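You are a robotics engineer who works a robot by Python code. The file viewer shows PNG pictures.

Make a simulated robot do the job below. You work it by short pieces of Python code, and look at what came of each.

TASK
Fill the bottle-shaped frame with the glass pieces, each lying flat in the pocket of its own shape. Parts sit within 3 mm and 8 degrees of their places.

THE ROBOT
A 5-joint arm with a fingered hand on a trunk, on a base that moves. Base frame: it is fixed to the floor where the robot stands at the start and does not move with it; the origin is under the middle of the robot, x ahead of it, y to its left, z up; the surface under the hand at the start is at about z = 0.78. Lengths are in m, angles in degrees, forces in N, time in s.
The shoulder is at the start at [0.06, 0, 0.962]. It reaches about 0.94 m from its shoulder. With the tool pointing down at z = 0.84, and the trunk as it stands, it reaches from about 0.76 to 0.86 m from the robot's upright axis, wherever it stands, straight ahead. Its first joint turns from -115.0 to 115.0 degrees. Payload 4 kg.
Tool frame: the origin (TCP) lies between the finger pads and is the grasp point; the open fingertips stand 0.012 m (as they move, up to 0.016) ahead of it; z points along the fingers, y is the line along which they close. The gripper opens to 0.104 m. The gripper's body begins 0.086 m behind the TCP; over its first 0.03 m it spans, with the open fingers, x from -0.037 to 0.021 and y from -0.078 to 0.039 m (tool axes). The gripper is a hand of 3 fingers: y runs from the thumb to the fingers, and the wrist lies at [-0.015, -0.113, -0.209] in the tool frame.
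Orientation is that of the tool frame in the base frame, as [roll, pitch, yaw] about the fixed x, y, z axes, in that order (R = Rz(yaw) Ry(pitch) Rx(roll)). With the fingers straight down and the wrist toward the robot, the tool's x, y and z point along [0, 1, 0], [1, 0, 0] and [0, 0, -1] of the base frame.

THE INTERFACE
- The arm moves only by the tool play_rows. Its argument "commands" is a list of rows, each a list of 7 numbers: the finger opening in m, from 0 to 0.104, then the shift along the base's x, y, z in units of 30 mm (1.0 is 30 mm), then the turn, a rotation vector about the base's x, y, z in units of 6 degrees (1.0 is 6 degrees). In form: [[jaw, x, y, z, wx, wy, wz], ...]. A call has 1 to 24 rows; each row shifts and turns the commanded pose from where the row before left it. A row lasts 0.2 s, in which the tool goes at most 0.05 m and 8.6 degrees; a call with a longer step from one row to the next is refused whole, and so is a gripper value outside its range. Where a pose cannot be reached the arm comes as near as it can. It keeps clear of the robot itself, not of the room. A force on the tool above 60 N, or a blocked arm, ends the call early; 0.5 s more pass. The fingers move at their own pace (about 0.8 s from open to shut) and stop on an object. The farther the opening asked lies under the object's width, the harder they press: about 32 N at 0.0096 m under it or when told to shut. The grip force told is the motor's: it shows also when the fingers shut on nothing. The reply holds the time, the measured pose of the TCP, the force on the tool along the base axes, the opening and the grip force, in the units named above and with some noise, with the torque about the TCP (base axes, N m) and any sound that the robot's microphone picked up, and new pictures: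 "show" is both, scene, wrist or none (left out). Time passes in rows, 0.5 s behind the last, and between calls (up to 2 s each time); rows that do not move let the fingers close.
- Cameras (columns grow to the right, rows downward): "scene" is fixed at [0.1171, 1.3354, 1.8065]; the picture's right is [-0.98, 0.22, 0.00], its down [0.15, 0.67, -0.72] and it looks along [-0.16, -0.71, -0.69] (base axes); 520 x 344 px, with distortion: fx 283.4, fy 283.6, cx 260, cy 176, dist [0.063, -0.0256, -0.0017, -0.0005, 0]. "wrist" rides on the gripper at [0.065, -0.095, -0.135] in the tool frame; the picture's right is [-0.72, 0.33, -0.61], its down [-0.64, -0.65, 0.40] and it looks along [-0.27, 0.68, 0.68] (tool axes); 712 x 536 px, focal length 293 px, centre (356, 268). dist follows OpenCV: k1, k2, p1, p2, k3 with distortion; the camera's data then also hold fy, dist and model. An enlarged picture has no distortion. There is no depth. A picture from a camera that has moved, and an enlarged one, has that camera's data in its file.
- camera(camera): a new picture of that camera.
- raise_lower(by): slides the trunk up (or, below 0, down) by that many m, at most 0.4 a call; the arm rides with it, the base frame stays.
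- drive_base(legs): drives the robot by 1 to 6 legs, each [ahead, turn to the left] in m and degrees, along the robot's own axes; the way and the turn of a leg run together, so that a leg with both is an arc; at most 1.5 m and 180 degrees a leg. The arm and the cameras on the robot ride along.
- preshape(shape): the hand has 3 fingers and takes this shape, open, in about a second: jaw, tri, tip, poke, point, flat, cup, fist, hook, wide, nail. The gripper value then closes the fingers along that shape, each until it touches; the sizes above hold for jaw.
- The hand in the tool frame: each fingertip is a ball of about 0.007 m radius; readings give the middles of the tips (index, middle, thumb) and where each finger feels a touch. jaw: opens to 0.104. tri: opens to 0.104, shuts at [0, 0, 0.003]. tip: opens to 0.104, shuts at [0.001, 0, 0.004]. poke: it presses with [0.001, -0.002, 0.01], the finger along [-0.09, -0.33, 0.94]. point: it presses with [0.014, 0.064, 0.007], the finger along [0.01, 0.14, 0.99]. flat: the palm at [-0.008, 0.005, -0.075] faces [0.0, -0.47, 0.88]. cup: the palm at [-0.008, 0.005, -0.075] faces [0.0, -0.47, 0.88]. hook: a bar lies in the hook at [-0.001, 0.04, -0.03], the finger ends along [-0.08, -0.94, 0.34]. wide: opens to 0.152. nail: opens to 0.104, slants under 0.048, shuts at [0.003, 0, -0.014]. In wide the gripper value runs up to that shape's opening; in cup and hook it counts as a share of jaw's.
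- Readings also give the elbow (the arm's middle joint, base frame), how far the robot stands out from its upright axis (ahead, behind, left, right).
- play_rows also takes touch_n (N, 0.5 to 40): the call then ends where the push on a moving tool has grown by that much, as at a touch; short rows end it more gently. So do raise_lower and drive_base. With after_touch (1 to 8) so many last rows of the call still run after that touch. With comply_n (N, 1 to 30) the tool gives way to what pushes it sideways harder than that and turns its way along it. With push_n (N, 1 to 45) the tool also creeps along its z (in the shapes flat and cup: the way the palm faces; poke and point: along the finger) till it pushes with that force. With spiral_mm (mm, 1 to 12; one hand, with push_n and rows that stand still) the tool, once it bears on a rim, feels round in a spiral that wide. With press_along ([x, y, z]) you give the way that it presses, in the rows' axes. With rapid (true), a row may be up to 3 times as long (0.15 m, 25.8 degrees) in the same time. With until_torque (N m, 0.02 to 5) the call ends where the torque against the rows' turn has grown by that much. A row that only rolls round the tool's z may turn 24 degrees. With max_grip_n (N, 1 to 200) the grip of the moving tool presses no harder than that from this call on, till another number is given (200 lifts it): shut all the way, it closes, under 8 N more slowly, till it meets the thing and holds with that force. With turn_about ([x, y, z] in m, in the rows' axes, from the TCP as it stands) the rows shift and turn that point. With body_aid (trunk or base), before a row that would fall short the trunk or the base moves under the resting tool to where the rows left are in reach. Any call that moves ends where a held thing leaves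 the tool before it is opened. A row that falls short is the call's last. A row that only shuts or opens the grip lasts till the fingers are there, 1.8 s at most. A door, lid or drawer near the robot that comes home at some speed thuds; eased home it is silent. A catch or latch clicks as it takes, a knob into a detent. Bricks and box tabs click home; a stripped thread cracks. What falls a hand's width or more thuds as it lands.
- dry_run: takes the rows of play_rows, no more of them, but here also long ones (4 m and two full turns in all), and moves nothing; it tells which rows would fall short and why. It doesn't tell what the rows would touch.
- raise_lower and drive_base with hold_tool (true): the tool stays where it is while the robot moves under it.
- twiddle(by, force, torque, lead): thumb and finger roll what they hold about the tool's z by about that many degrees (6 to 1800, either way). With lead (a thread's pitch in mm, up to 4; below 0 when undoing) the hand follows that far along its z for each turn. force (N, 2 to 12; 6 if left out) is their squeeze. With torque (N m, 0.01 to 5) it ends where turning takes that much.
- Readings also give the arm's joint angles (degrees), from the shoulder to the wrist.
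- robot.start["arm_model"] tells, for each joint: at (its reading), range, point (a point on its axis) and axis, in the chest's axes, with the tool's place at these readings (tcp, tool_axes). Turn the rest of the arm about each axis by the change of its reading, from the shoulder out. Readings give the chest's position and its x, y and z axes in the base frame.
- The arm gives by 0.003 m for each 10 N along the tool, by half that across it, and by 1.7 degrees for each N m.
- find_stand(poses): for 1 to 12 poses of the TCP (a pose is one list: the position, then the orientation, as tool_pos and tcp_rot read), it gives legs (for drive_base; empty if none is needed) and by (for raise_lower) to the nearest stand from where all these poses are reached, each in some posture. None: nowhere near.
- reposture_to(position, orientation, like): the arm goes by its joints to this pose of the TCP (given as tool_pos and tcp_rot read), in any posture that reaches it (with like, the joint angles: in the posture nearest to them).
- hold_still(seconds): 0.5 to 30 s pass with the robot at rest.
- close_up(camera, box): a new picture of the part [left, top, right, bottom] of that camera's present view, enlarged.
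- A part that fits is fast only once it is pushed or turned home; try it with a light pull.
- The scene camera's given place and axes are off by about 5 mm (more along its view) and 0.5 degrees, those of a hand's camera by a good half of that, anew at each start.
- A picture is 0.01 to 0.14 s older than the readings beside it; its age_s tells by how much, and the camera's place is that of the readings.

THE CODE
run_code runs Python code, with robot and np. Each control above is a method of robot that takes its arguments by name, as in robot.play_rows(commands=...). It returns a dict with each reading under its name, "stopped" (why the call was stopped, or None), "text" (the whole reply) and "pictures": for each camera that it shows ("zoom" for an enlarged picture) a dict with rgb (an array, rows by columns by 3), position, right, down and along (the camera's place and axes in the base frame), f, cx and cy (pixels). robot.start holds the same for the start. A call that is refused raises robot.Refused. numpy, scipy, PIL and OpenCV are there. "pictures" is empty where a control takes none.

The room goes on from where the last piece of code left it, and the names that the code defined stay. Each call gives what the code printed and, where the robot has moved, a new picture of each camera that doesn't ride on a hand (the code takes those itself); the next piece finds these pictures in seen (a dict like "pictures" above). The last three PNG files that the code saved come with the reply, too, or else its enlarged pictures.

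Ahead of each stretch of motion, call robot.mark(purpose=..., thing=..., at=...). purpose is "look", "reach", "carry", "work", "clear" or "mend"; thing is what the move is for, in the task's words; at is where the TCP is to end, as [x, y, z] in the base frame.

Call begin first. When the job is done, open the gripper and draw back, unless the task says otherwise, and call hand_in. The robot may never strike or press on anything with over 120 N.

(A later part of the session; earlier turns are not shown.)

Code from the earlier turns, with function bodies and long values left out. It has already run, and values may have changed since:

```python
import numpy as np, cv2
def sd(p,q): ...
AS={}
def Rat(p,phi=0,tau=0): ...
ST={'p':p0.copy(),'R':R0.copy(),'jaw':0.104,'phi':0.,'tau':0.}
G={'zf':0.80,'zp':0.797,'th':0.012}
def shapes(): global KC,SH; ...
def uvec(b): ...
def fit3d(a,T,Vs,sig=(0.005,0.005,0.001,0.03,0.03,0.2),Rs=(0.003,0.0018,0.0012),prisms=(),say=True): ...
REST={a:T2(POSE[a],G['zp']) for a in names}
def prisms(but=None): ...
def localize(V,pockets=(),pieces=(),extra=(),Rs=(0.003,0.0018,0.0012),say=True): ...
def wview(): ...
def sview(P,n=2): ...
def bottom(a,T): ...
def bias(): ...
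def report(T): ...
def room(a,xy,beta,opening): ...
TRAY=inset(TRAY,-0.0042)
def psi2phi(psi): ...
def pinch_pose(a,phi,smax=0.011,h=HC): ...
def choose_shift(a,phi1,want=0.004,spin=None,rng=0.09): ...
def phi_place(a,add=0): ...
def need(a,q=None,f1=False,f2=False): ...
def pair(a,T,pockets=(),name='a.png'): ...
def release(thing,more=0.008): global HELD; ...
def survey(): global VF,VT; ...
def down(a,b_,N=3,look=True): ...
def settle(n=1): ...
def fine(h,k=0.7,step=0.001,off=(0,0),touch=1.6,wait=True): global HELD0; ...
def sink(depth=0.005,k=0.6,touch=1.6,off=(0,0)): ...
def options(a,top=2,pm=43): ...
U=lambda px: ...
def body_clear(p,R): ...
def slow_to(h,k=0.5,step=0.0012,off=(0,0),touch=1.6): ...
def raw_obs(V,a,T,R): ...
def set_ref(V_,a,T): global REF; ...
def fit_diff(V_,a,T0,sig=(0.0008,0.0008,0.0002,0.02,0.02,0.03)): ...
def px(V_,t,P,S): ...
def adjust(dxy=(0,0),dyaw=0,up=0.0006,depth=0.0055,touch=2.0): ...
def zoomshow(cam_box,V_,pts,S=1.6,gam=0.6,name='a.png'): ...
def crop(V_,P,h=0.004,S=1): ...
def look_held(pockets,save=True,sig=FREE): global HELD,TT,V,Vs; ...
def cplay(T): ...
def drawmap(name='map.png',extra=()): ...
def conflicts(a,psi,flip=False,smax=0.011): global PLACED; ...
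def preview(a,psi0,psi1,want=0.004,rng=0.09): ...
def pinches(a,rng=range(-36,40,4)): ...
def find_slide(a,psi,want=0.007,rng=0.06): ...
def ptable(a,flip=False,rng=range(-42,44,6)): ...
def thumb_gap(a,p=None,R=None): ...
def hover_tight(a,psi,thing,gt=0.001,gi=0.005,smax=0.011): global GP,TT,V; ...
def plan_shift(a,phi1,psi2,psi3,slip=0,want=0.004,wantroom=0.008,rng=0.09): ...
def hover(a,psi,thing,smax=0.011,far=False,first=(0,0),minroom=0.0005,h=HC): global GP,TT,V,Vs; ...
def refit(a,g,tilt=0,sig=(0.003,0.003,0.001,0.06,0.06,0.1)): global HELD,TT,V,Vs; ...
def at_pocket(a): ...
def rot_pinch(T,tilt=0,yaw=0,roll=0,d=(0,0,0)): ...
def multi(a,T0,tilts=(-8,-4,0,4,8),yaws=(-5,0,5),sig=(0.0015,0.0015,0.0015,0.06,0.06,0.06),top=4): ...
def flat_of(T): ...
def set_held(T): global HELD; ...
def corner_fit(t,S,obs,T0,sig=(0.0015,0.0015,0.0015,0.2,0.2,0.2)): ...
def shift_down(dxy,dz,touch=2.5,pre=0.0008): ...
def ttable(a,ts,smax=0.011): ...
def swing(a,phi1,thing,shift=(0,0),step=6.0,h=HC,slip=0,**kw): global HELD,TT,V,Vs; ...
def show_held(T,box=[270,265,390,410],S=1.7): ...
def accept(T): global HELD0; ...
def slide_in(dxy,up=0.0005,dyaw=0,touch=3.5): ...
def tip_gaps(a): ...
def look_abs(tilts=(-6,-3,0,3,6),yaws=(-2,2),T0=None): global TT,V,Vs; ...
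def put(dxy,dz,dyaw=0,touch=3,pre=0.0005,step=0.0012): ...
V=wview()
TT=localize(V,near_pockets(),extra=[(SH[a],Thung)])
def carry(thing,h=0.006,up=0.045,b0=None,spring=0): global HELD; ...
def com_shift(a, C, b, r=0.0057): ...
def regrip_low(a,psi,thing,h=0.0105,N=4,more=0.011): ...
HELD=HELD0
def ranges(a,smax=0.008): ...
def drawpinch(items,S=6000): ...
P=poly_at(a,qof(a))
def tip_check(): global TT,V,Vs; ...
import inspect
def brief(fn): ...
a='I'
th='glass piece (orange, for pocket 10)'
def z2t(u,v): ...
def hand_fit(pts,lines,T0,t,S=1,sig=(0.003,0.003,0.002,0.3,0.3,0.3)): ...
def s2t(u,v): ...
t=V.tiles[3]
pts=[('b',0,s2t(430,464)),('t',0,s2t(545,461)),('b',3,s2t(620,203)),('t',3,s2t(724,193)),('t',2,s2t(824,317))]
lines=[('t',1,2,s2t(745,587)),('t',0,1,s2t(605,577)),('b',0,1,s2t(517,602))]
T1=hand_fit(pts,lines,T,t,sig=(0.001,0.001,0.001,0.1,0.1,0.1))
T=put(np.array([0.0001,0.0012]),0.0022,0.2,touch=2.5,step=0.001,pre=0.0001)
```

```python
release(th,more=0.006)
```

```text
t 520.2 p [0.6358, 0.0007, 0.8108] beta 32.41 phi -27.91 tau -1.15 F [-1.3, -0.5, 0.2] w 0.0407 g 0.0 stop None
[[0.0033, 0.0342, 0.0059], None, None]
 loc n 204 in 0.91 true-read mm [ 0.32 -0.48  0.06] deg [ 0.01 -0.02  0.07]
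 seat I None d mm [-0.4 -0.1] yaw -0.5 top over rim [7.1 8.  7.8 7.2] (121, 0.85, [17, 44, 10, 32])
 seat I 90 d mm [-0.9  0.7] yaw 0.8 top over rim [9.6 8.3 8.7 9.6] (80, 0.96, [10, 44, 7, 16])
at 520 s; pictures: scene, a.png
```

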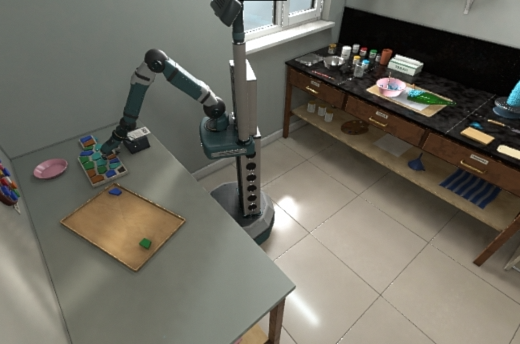

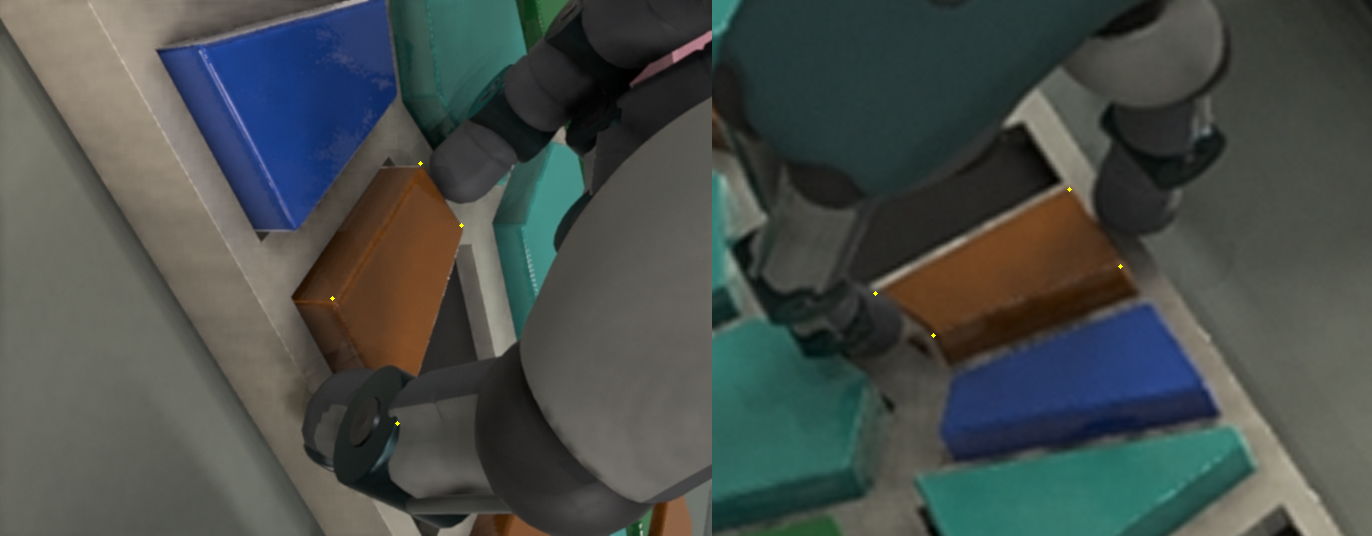

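```python
for fn in [hover_tight,tip_gaps,thumb_gap]: brief(fn)
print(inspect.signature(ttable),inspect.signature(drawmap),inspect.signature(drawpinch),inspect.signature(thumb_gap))
ttable('C')
print(TRAY.round(4))
T=REST['C']; P=np.c_[SH['C'],np.zeros(len(SH['C']))]@T[1].T+T[0]; print(P.round(4), sd(TRAY,P[:,:2]).round(4))
```

```text
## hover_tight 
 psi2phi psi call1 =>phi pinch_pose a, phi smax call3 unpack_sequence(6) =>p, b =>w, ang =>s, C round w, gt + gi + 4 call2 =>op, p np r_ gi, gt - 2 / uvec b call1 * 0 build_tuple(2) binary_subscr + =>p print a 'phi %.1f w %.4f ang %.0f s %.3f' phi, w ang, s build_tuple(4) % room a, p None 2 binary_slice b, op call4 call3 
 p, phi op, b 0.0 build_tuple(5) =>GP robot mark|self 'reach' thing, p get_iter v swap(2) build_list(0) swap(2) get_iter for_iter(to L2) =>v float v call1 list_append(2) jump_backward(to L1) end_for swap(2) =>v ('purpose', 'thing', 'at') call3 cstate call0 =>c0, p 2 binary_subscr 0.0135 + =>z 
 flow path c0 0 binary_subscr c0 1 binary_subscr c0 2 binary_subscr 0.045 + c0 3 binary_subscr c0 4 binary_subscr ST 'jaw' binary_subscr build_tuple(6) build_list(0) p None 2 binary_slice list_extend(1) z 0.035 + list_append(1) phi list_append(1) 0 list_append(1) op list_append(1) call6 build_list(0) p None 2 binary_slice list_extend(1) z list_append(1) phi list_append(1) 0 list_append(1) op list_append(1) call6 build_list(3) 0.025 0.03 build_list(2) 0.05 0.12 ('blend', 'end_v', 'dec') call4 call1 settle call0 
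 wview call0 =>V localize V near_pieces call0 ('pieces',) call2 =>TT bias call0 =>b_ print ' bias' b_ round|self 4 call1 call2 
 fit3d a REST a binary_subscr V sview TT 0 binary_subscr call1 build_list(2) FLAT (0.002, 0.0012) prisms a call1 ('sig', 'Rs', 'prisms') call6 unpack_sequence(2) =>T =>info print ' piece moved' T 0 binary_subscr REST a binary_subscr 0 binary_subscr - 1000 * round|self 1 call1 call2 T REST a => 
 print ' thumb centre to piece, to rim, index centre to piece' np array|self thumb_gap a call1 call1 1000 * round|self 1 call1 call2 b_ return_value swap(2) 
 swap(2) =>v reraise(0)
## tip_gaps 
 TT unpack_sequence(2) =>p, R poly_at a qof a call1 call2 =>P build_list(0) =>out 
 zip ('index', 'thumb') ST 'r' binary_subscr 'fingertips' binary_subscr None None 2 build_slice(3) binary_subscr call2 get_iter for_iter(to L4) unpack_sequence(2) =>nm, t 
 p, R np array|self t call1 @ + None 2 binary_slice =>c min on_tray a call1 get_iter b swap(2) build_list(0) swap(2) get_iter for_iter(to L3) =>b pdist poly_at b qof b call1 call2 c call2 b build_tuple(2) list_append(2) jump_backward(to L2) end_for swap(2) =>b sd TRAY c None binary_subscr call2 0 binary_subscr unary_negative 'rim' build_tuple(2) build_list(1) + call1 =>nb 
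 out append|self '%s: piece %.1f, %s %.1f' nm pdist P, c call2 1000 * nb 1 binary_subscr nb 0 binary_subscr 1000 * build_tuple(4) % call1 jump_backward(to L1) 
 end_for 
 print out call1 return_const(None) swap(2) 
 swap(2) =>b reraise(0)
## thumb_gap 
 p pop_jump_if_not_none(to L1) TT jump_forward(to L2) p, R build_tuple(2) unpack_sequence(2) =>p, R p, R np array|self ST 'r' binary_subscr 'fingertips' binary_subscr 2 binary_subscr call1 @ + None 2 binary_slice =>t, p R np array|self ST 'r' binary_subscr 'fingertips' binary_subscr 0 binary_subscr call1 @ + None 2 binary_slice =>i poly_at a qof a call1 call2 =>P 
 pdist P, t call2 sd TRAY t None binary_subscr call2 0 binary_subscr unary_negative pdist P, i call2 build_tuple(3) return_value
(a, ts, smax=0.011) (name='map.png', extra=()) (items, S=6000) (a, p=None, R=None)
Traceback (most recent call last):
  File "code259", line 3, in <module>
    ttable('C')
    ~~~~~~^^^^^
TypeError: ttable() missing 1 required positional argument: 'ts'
at 520 s; pictures: none, as the robot has not moved
```

```python
ttable('C',range(-40,90,4))
print(TRAY.round(4))
T=REST['C']; P=np.c_[SH['C'],np.zeros(len(SH['C']))]@T[1].T+T[0]; print(P.round(4), sd(TRAY,P[:,:2]).round(4))
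for ps in (10,12,14,16,18,20,24):
    p,b,w,ang,s,C=pinch_pose('C',psi2phi(ps),0.011)
    print(ps,round(ang),round(w,4),room('C',p[:2]+ (0.005-0.0005)/2*uvec(b),b,w+0.0055))
drawmap()
```

```text
t -40 angles -4 20 corner 21 10 s 0 w 32
t -36 angles -0 16 corner 23 11 s 0 w 31
t -32 angles 4 12 corner 24 13 s 0 w 31
t -28 angles 8 8 corner 24 15 s 0 w 31
t -24 angles 12 4 corner 22 16 s 0 w 31
t -20 angles 16 0 corner 21 18 s 0 w 31
t -16 angles 20 -4 corner 19 19 s 0 w 32
t -12 angles 24 -8 corner 17 21 s 0 w 33
t -8 angles 28 -12 corner 16 20 s 0 w 34
t -4 angles 32 -16 corner 14 18 s 0 w 35
t 0 angles 36 -20 corner 12 16 s 0 w 37
t 4 angles 40 -24 corner 9 14 s 0 w 39
t 8 angles 44 -28 corner 7 13 s 0 w 41
t 12 angles 48 -32 corner 7 8 s 2 w 43
t 16 angles 21 -36 corner 2 14 s -5 w 48
t 20 angles 25 -40 corner 2 8 s -2 w 51
t 24 angles 29 -44 corner 2 3 s 0 w 55
t 28 angles -54 -48 corner 7 16 s -11 w 39
t 32 angles 8 -12 corner 0 0 s 1 w 61
t 36 angles -13 7 corner 0 0 s 1 w 61
t 40 angles -26 26 corner 0 1 s 2 w 59
t 44 angles -18 22 corner 0 7 s 5 w 57
t 48 angles -34 18 corner 6 5 s 1 w 53
t 52 angles -30 14 corner 8 8 s 1 w 51
t 56 angles -26 10 corner 12 9 s 0 w 49
t 60 angles -22 6 corner 14 11 s 0 w 48
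t 64 angles -18 2 corner 16 10 s 0 w 47
t 68 angles -14 -2 corner 18 8 s 0 w 47
t 72 angles -10 -6 corner 16 7 s -1 w 46
t 76 angles -6 -10 corner 12 7 s -3 w 46
t 80 angles -2 -14 corner 7 8 s -6 w 45
t 84 angles 2 -18 corner 5 6 s -6 w 46
t 88 angles 6 -2 corner 8 0 s -1 w 48
[[0.4526 0.7147]
 [0.2687 0.5126]
 [0.5999 0.2003]
 [0.7858 0.3979]]
[[0.617  0.261  0.7983]
 [0.5741 0.285  0.7983]
 [0.5584 0.2673 0.7983]
 [0.5879 0.2374 0.7983]
 [0.6189 0.2576 0.7983]] [-0.0292 -0.044  -0.0203 -0.0188 -0.0254]
10 25 0.0328 [(37.2, 'rim'), (0.4, 'rim')]
12 23 0.0324 [(38.4, 'rim'), (0.3, 'rim')]
14 21 0.0319 [(39.7, 'rim'), (0.3, 'rim')]
16 18 0.0316 [(40.9, 'rim'), (0.2, 'rim')]
18 16 0.0313 [(42.1, 'rim'), (0.2, 'rim')]
20 14 0.0311 [(43.3, 'rim'), (0.1, 'rim')]
24 10 0.0309 [(45.6, 'rim'), (-0.0, 'rim')]
at 520 s; pictures: map.png
```

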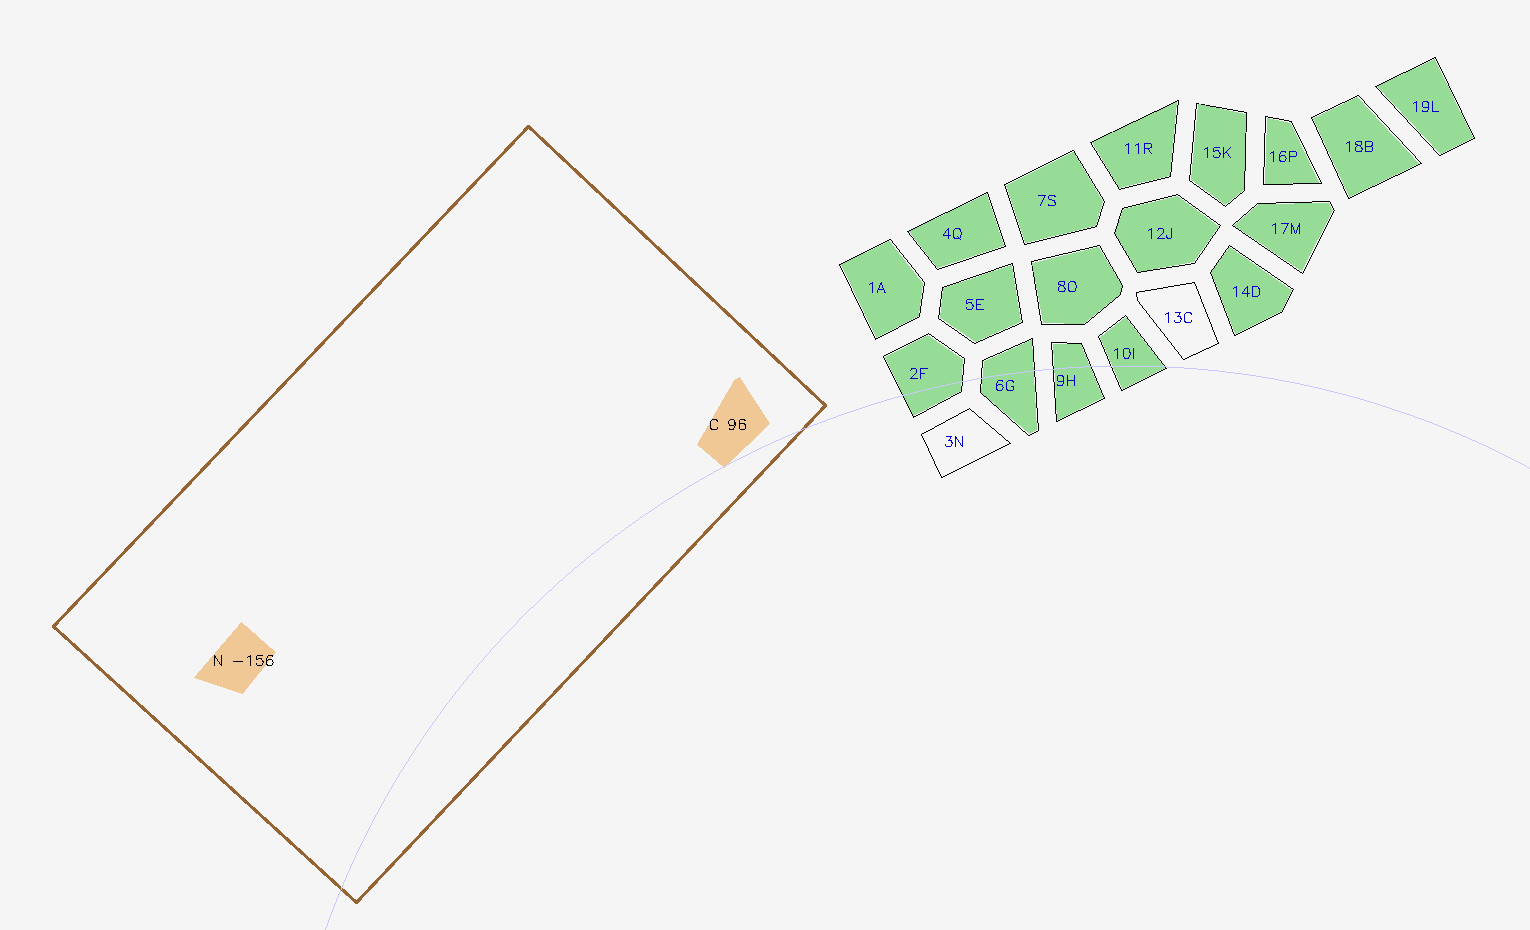

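```python
a='C'; th='glass piece (blue, for pocket 13)'
b_=hover_tight(a,16,th,gt=0.0005,gi=0.005)
tip_gaps(a); Vs=sview(TT[0]); pair(a,REST[a])
```

```text
C phi -12.5 w 0.0316 ang 18 s 0.000 [(40.9, 'rim'), (0.2, 'rim')]
t 523.1 p [0.5867, 0.2597, 0.8137] beta 42.22 phi -12.50 tau -0.10 F [0.3, 0.1, 0.2] w 0.0382 g 0.1 stop None
 settled by [ 0.2  0.  -0.1] [[-0.0004, 0.0252, 0.0035], [-0.0086, -0.0038, -0.0483], [0.0003, -0.027, 0.0031]] None
 loc n 79 in 1.00 true-read mm [ 1.06  0.89 -0.84] deg [ 0.04 -0.05  0.17]
 bias [0.0003 0.0031 0.0004 0.1204 0.1625]
 fit C p [0.5868 0.2615 0.7984] yaw -67.12 tilt x -0.00 y -0.01 (163, 0.99, [58, 26, 45, 33, 0])
 piece moved [-0.2  0.1  0.1]
 thumb centre to piece, to rim, index centre to piece [10.5  8.8  9.1]
['index: piece 9.1, rim 46.9', 'thumb: piece 10.5, rim 8.8']
at 524 s; pictures: scene, a.png
```

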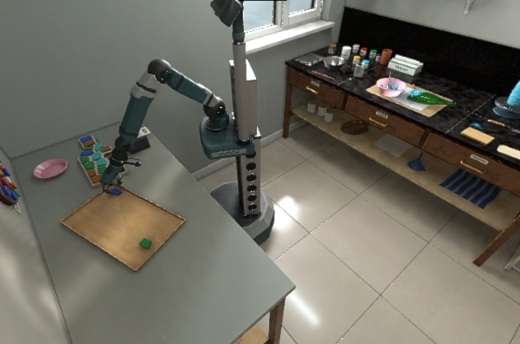

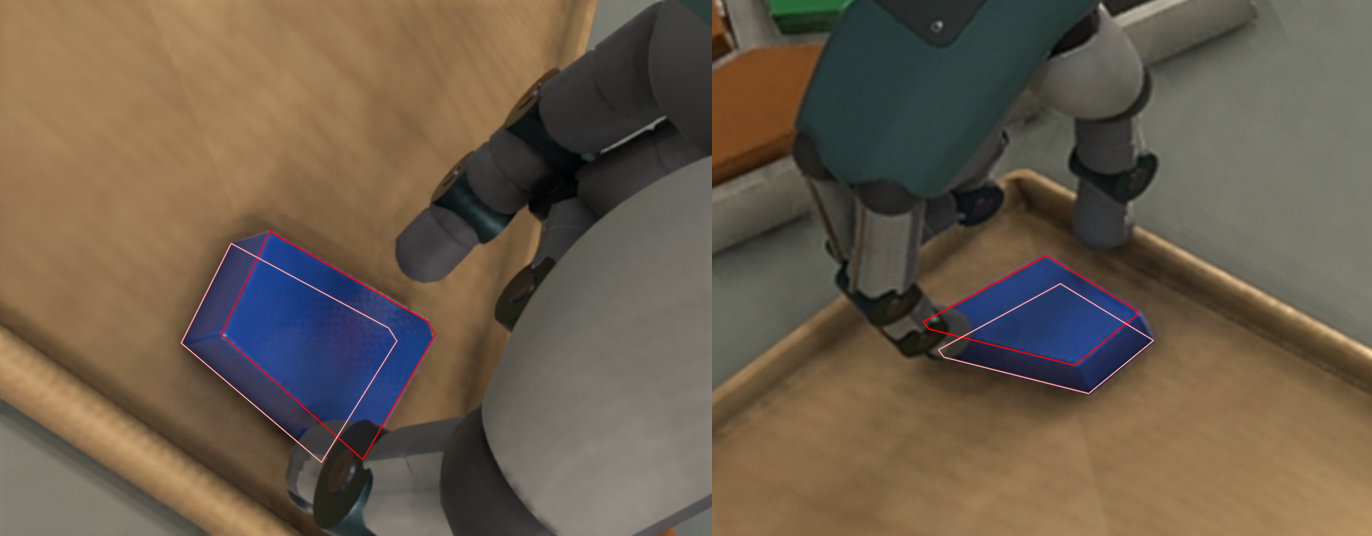

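```python
down(a,b_*1.3,N=4)
for ps in (-36,-40,-44):
    d=plan_shift(a,psi2phi(43),ps,ps+76,slip=-3)
```

```text
t 524.7 p [0.5885, 0.2623, 0.7997] beta 42.24 phi -12.60 tau -0.20 F [-0.2, 0.1, -0.1] w 0.0382 g 0.0 stop None
t 525.8 p [0.5883, 0.2622, 0.7998] beta 42.24 phi -12.60 tau -0.20 F [-0.5, 0.4, -0.2] w 0.0291 g 3.9 stop None
[[0.0001, 0.022, 0.0045], [-0.0092, -0.0036, -0.0505], [-0.0001, -0.0226, 0.0033]] [[-0.001, 0.0173, 0.0039], None, [0.0003, -0.0164, 0.0034]]
 loc n 0 in nan true-read mm [-1.3   1.43 -1.95] deg [0.05 0.09 0.02]
 fit C p [0.5877 0.2621 0.7982] yaw -68.00 tilt x -0.00 y -0.00 (115, 0.86, [39, 13, 28, 19, 0])
  score 0.67
 in hand mm [-1.6 -0.5 -0. ] tips over floor [7.1, 8.2] need 97.9 bias [0.0016 0.0025 0.0021 0.0182 0.1623]
 slide mm [10.  5.] (np.float64(0.0043), [(11.3, 'rim'), (17.4, 'rim')], np.float64(0.0044), 'next ang 19', 'need then 72')
 slide mm [10.  5.] (np.float64(0.0043), [(10.8, 'rim'), (19.1, 'rim')], np.float64(0.0047), 'next ang 15', 'need then 72')
 slide mm [10.  5.] (np.float64(0.0043), [(10.1, 'rim'), (19.9, 'rim')], np.float64(0.0041), 'next ang 11', 'need then 72')
at 526 s; pictures: scene, a.png
```

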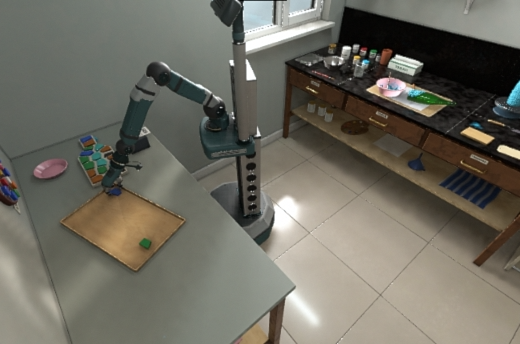

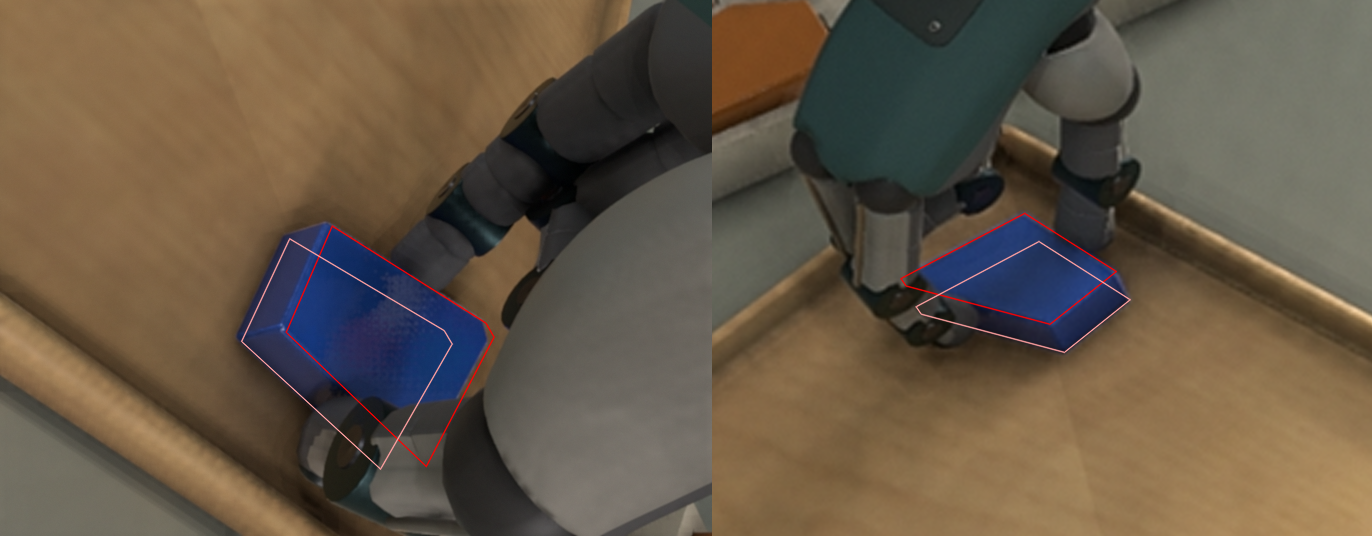

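```python
d=plan_shift(a,psi2phi(44),-41,36,slip=-2,want=0.011,wantroom=0.015)
for ph in (-25,-30,-35):
    p_=np.r_[KC[13],0.811]; print(ph,body_clear(p_,Rat(p_,ph,0)))
```

```text
slide mm [30. 40.] (np.float64(0.0113), [(20.7, 'rim'), (57.7, 'rim')], np.float64(0.024), 'next ang 12', 'need then 70')
-25 {'box': 0.04, 'wall': 0.29, 'floor': 0.022}
-30 {'box': 0.033, 'wall': 0.289, 'floor': 0.02}
-35 {'box': 0.026, 'wall': 0.288, 'floor': 0.018}
at 526 s; pictures: none, as the robot has not moved
```

```python
swing(a,psi2phi(44),th,d,slip=-2)
pinches(a,range(-48,-30,2))
```

```text
t 528.3 p [0.6165, 0.3041, 0.799] beta 74.90 phi -47.00 tau -0.00 F [0.2, 0.6, 0.0] w 0.0279 g 3.7 stop None
[[0.0001, 0.022, 0.0045], [-0.0087, -0.0031, -0.0551], [0.0001, -0.0207, 0.0034]] [[-0.001, 0.016, 0.0054], None, [0.0005, -0.0147, 0.0031]]
 loc n 0 in nan true-read mm [-2.24  1.55 -0.08] deg [ 0.1  -0.04  0.1 ]
 fit p [0.6181 0.3031 0.7984] yaw -38.67 tilt x -0.67 y -1.99 (29, 1.0, [4, 2, 2, 21, 0]) [28, 28, 28, 29] turned 29.3 of 32.7
 in hand mm [-2.6 -1.5  3.5] tips over floor [9.5, 10.1] bottom [ 0.9 -0.9 -0.8  0.8  1. ] need 70.7
-48 ang 10 s -4 corner 8 w 45 [(18.9, 'rim'), (57.6, 'rim')] []
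-46 ang 8 s -3 corner 8 w 46 [(19.4, 'rim'), (57.7, 'rim')] []
-44 ang 10 s -1 corner 7 w 46 [(20.1, 'rim'), (58.6, 'rim')] []
-42 ang 12 s 0 corner 7 w 47 [(20.7, 'rim'), (58.7, 'rim')] []
-40 ang 14 s 0 corner 8 w 47 [(21.0, 'rim'), (57.9, 'rim')] []
-38 ang 16 s 0 corner 9 w 47 [(21.3, 'rim'), (57.1, 'rim')] []
-36 ang 18 s 0 corner 10 w 47 [(21.6, 'rim'), (56.3, 'rim')] []
-34 ang 20 s 0 corner 12 w 48 [(21.9, 'rim'), (55.4, 'rim')] []
-32 ang 22 s 0 corner 11 w 48 [(22.3, 'rim'), (54.6, 'rim')] []
at 528 s; pictures: scene, a.png
```

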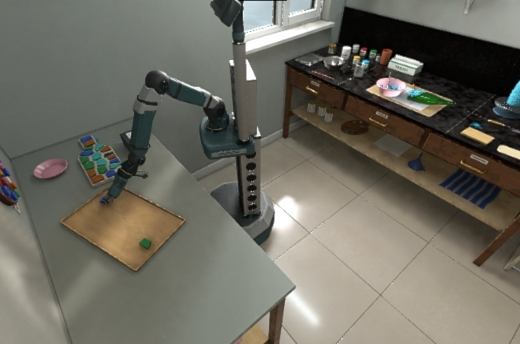

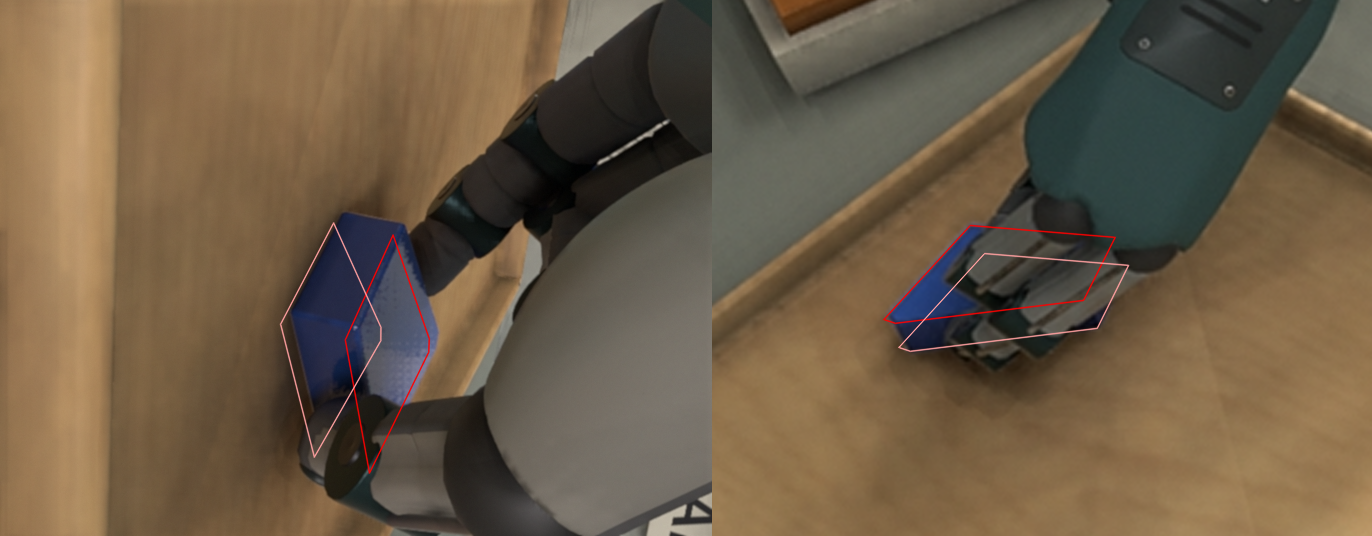

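```python
b_=hover(a,-41,th,h=0.0108)
```

```text
C pinch phi 40.9 w 0.0466 ang 13 s 0.000 open 0.0606 slack 0.0138 [(20.8, 'rim'), (58.3, 'rim')]
t 534.1 p [0.6143, 0.2982, 0.8164] beta -16.10 phi 40.70 tau 0.23 F [0.0, 0.4, -0.4] w 0.0616 g 0.2 stop None
 loc n 0 in nan true-read mm [ 0.36 -0.09 -1.04] deg [-0.09  0.09 -0.11]
 bias [ 0.0015  0.0029  0.0012  0.3343 -0.2937]
 fit C p [0.6181 0.3038 0.7985] yaw -38.62 tilt x -0.00 y -0.00 (119, 0.98, [59, 13, 24, 21, 0])
 now ang 13 s 0.000 w 0.0466 need 70.8 moved [0.  0.8 0. ]
at 534 s; pictures: scene, a.png
```

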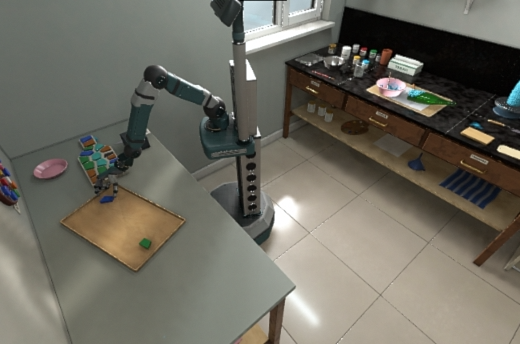

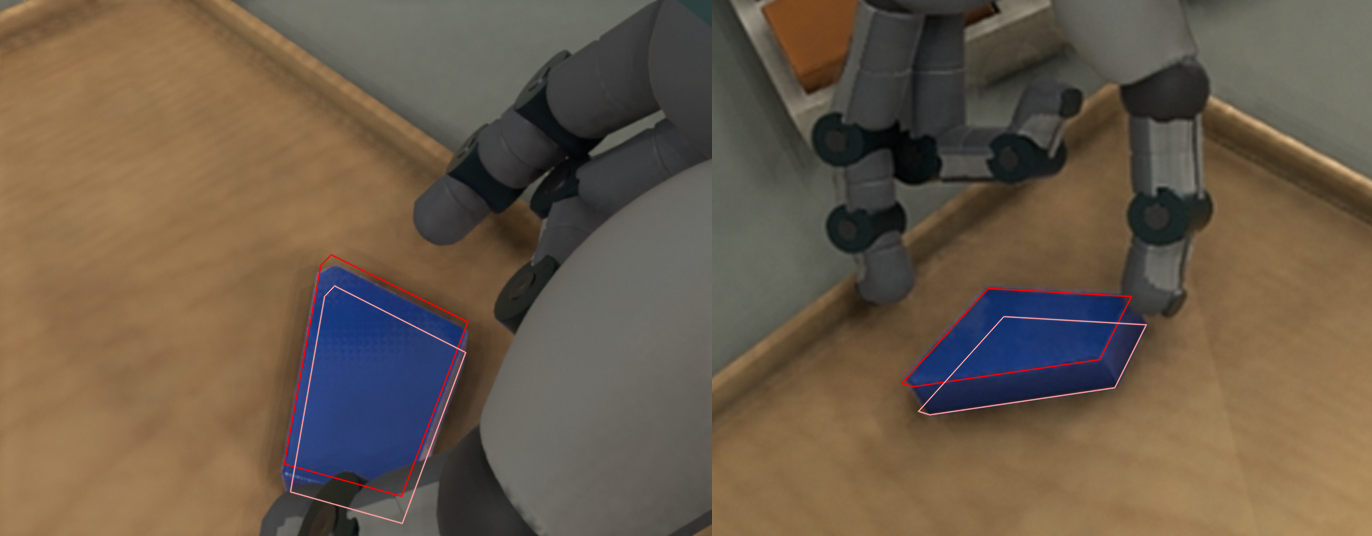

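```python
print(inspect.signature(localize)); brief(localize)
TT=localize(V,pieces=[a]); print(bias().round(4)); pair(a,REST[a]); tip_gaps(a)
```

```text
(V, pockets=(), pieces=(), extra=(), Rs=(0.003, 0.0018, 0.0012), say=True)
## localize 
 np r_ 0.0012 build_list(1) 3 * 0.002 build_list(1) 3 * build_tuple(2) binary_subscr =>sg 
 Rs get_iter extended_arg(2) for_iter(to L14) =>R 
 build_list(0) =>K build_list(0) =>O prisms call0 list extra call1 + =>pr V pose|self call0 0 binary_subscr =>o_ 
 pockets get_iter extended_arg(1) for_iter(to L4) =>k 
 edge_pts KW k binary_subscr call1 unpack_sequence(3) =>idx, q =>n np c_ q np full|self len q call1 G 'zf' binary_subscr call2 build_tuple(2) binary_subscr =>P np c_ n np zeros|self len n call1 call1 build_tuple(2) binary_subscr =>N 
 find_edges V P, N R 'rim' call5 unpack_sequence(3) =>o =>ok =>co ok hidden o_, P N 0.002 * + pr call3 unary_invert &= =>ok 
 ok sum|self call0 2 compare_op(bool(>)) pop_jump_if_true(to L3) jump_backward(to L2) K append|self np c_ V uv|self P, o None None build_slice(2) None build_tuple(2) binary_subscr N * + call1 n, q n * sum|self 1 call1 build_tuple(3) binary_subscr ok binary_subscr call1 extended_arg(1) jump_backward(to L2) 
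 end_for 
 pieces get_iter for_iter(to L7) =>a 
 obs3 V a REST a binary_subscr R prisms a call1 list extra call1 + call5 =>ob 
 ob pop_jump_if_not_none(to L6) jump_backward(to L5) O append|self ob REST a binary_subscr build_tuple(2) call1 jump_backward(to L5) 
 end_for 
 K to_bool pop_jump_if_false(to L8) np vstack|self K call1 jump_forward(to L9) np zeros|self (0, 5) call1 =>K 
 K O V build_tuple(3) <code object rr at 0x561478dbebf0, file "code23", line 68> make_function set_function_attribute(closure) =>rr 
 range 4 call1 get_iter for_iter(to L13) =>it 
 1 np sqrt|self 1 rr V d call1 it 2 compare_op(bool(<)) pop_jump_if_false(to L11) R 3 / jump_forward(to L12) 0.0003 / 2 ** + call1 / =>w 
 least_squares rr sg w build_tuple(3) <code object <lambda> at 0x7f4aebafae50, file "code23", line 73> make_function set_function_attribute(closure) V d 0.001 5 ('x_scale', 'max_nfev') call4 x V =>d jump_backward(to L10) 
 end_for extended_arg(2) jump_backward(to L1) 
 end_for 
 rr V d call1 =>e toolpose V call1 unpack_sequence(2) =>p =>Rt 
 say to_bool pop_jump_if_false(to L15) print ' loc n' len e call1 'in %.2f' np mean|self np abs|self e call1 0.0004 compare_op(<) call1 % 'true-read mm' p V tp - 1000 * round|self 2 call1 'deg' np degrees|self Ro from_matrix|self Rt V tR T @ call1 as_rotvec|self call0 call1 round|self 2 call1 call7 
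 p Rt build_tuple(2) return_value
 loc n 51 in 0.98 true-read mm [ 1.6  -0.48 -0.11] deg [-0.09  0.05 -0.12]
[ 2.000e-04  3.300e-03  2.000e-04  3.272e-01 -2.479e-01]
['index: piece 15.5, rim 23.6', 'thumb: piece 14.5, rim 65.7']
at 534 s; pictures: a.png
```

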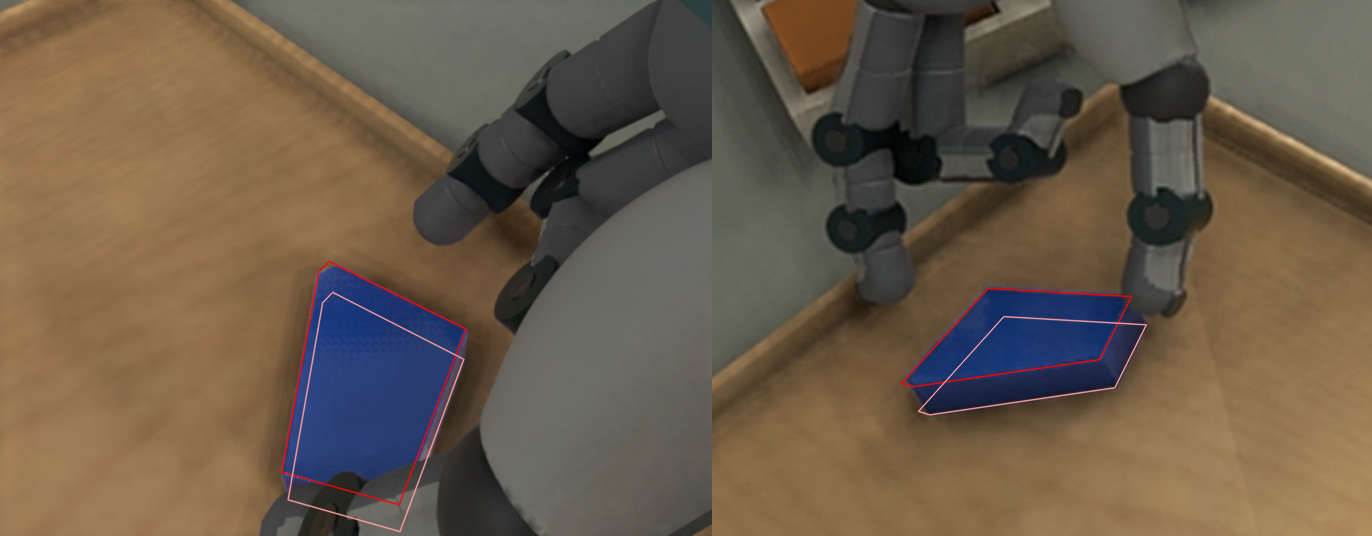

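```python
b_=bias(); b_[2]=0.0008
down(a,b_*1.2,N=4)
pe=phi_place(a); print('pe',pe); print(choose_shift(a,pe-12,want=0.008))
```

```text
t 535.4 p [0.6156, 0.3021, 0.7981] beta -15.87 phi 40.80 tau 0.38 F [-1.3, -1.0, 0.6] w 0.0616 g 0.0 stop None
t 536.7 p [0.6155, 0.302, 0.7978] beta -15.87 phi 40.80 tau 0.38 F [0.5, 0.4, -0.1] w 0.0442 g 3.5 stop None
[[0.0, 0.0279, 0.0039], [-0.0089, -0.0046, -0.0495], [0.0, -0.0317, 0.0028]] [[0.0006, 0.0221, 0.0053], None, [-0.0004, -0.0248, 0.0032]]
 loc n 0 in nan true-read mm [-1.24 -1.12  0.15] deg [ 0.05 -0.04 -0.07]
 fit C p [0.6171 0.3036 0.7982] yaw -37.49 tilt x 0.00 y -0.00 (128, 0.79, [35, 2, 43, 21, 0])
  score 0.65
 in hand mm [2.8 2.  2. ] tips over floor [8.5, 9.7] need 69.7 bias [ 0.0021  0.0033  0.0026  0.0687 -0.3492]
pe -20.45153965534527
 slide mm [0. 0.] clear 0.0256 margin 0.0176
(array([8.32667268e-17, 8.32667268e-17]), np.float64(0.025639364826210716))
at 537 s; pictures: scene, a.png
```

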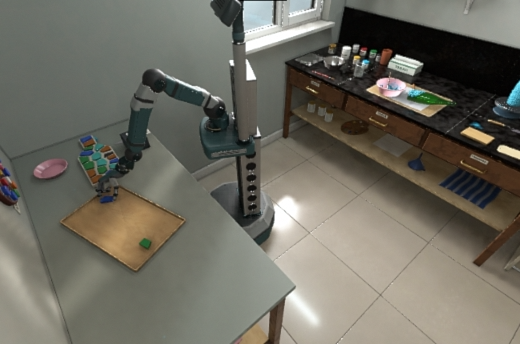

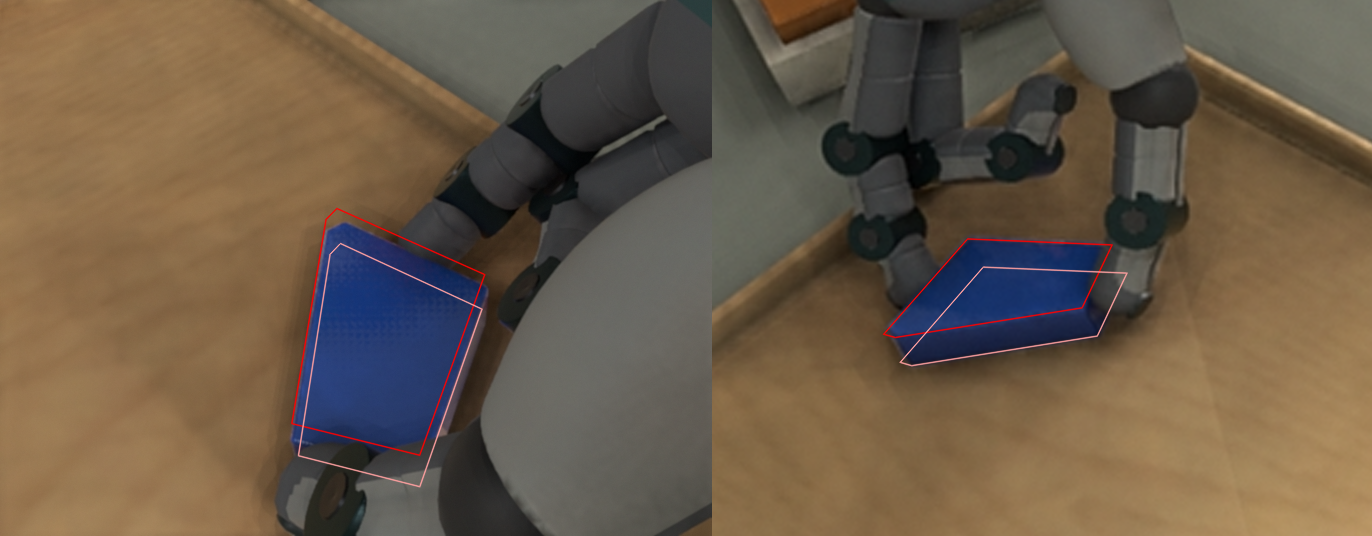

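```python
def self_loc(a,flat=True):
    global V,Vs,TT,HELD
    V=wview(); Vs=sview(TT[0])
    T,info=fit3d(a,REST[a],[Vs],sig=(0.003,0.003,0.00001,0.0001,0.0001,0.1),Rs=(0.0025,0.0015,0.001),prisms=prisms(a))
    REST[a]=T
    V.d=np.zeros(6)
    TT=localize(V,pieces=[a],Rs=(0.005,0.004,0.003,0.0018,0.0012))
    set_held(T); pair(a,T)
    print('in hand',(HELD[1]*1000).round(1),'tips',[round(((TT[0]+TT[1]@np.array(t))[2]-G['floor'])*1000,1) for t in ST['r']['fingertips'][::2]],'need %.1f'%need(a),bias().round(4))
REST[a]=(np.r_[REST[a][0][:2],G['zp']],REST[a][1])
self_loc(a); print(phi_place(a))
```

```text
fit C p [0.617  0.3038 0.7983] yaw -37.53 tilt x 0.00 y -0.00 (79, 1.0, [30, 4, 24, 21, 0])
 loc n 69 in 0.72 true-read mm [-0.18 -1.02  2.18] deg [ 0.05 -0.1  -0.07]
in hand [1.3 0.9 3.3] tips [np.float64(10.5), np.float64(11.7)] need 69.7 [ 0.001   0.0032  0.0006  0.0512 -0.295 ]
-20.424208893166835
at 537 s; pictures: a.png
```

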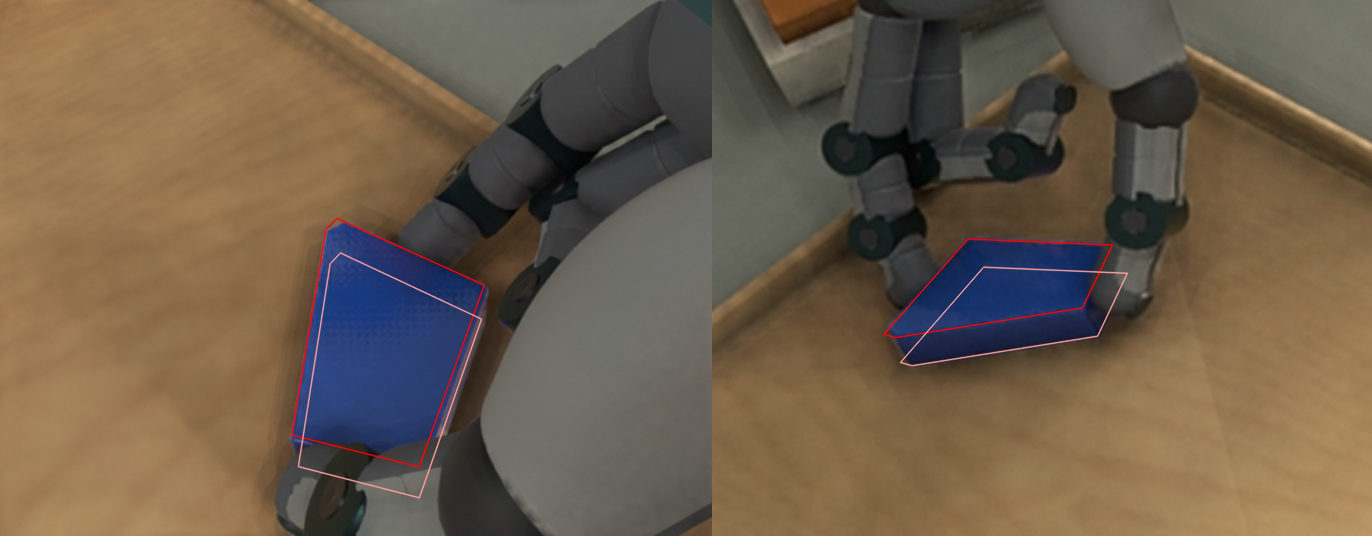

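```python
swing(a,-31.5,th,np.zeros(2),dz=-0.0005,slip=-2)
at_pocket(a); print(phi_place(a))
```

```text
t 541.4 p [0.6134, 0.306, 0.7994] beta 65.30 phi -32.00 tau 0.00 F [0.3, 0.2, 1.1] w 0.0434 g 4.3 stop None
[[-0.0007, 0.0271, 0.0044], [-0.0091, -0.0045, -0.0545], [0.0008, -0.031, 0.0021]] [[0.0012, 0.0221, 0.0034], None, [0.001, -0.0249, 0.0024]]
 loc n 0 in nan true-read mm [0.12 1.14 0.17] deg [0.05 0.05 0.09]
 fit p [0.6125 0.307  0.7993] yaw 43.00 tilt x -0.15 y -3.80 (109, 0.98, [60, 5, 20, 22, 0]) [107, 107, 107, 107] turned 80.5 of 81.2
 in hand mm [ 0.9 -0.6 -0.2] tips over floor [9.9, 11.0] bottom [ 0.3 -0.1  1.4  2.5  0.4] need -10.4
at pocket [  0.6598  -0.0383   0.8136 -20.5286   1.4444] [5.1 3.3 0.1 0.  4.9] [(0.7, 'J'), (4.0, 'frame')]
-20.91035164571774
at 541 s; pictures: scene, a.png
```

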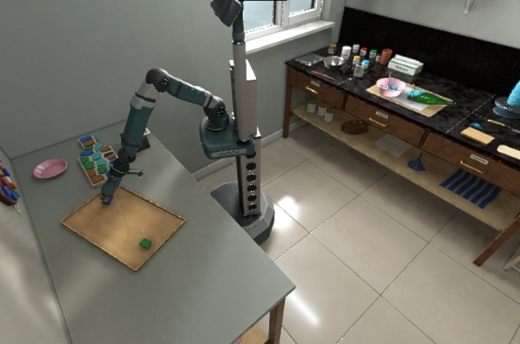

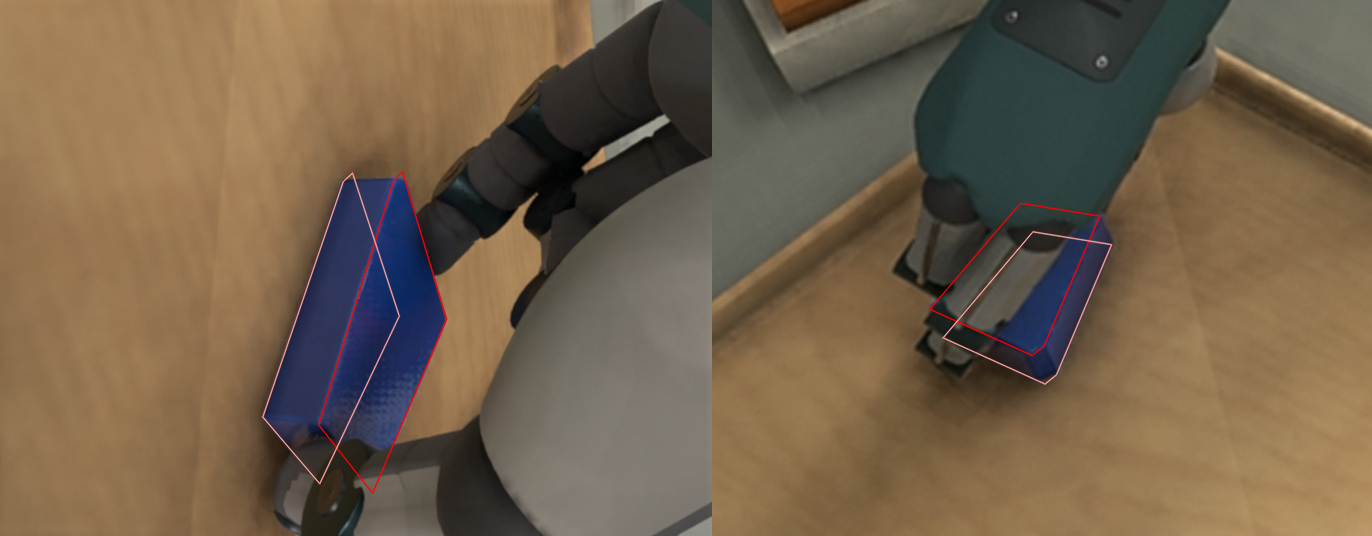

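```python
T=carry(th,h=0.007,spring=-7.5,b0=[0.0,0.0025,0.0014,0.2,0.25])
```

```text
at pocket phi -20.3 tau 1.4 tilt 0.6 {'box': 0.047, 'wall': 0.281, 'floor': 0.021} [(-0.9, 'J'), (2.3, 'frame')]
t 544.6 p [0.6584, -0.0383, 0.8201] beta 22.53 phi -20.51 tau 1.78 F [0.0, -0.3, -0.1] w 0.0434 g 4.2 stop None
 settled by [0.  0.  0.1] [[-0.0007, 0.0271, 0.0044], [-0.0091, -0.0045, -0.0545], [0.0008, -0.031, 0.0021]] [[0.0012, 0.0226, 0.0043], None, [0.0015, -0.0243, 0.0032]]
 loc n 150 in 0.84 true-read mm [ 0.34 -0.65 -1.29] deg [ 0.14 -0.08  0.02]
160 3 2 (188, 0.85, [69, 15, 41, 34, 0])
 err mm [-0.88 -1.08] yaw 0.04 play [ 1.3 -0.3  0.3  2.1  2. ] bottom over rim [6.8 7.9 7.9 6.9 6.7]
159 -6 -2 (187, 0.85, [68, 16, 41, 34, 0])
 err mm [-0.81 -1.14] yaw -0.13 play [ 1.4 -0.3  0.2  2.   2.1] bottom over rim [6.6 7.8 8.  6.9 6.5]
159 -6 2 (189, 0.84, [68, 16, 41, 34, 0])
 err mm [-0.8  -1.14] yaw 0.04 play [ 1.4 -0.3  0.2  2.   2.1] bottom over rim [6.6 7.8 7.9 6.9 6.6]
 moved in hand mm [0.1 0.4 0.2] deg [ 1.2 -0.5 -0.3]
 flat: err mm [-0.95 -1.11] yaw 0.04 play [ 1.3 -0.3  0.3  2.1  2. ] bottom over rim [6.7 6.7 6.7 6.7 6.7]
 corners (play to its two walls, height): [([1.3, 2.0], 6.8), ([-0.3, 1.3], 7.9), ([-0.3, 0.3], 7.9), ([0.3, 2.1], 6.9), ([2.0, 2.1], 6.7)]
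 ref [(0, np.float64(-0.0), 45), (2, np.float64(0.0), 30), (1, np.float64(-0.01195472007580531), 10), (3, np.float64(0.0), 33), (0, np.float64(-0.01195472007580531), 47)]
 bias [0.0008 0.0038 0.0014 0.2916 0.1273] fingers may sink [(6.6, 'J'), (9.4, 'frame')]
at 545 s; pictures: scene, b.png, a.png
```

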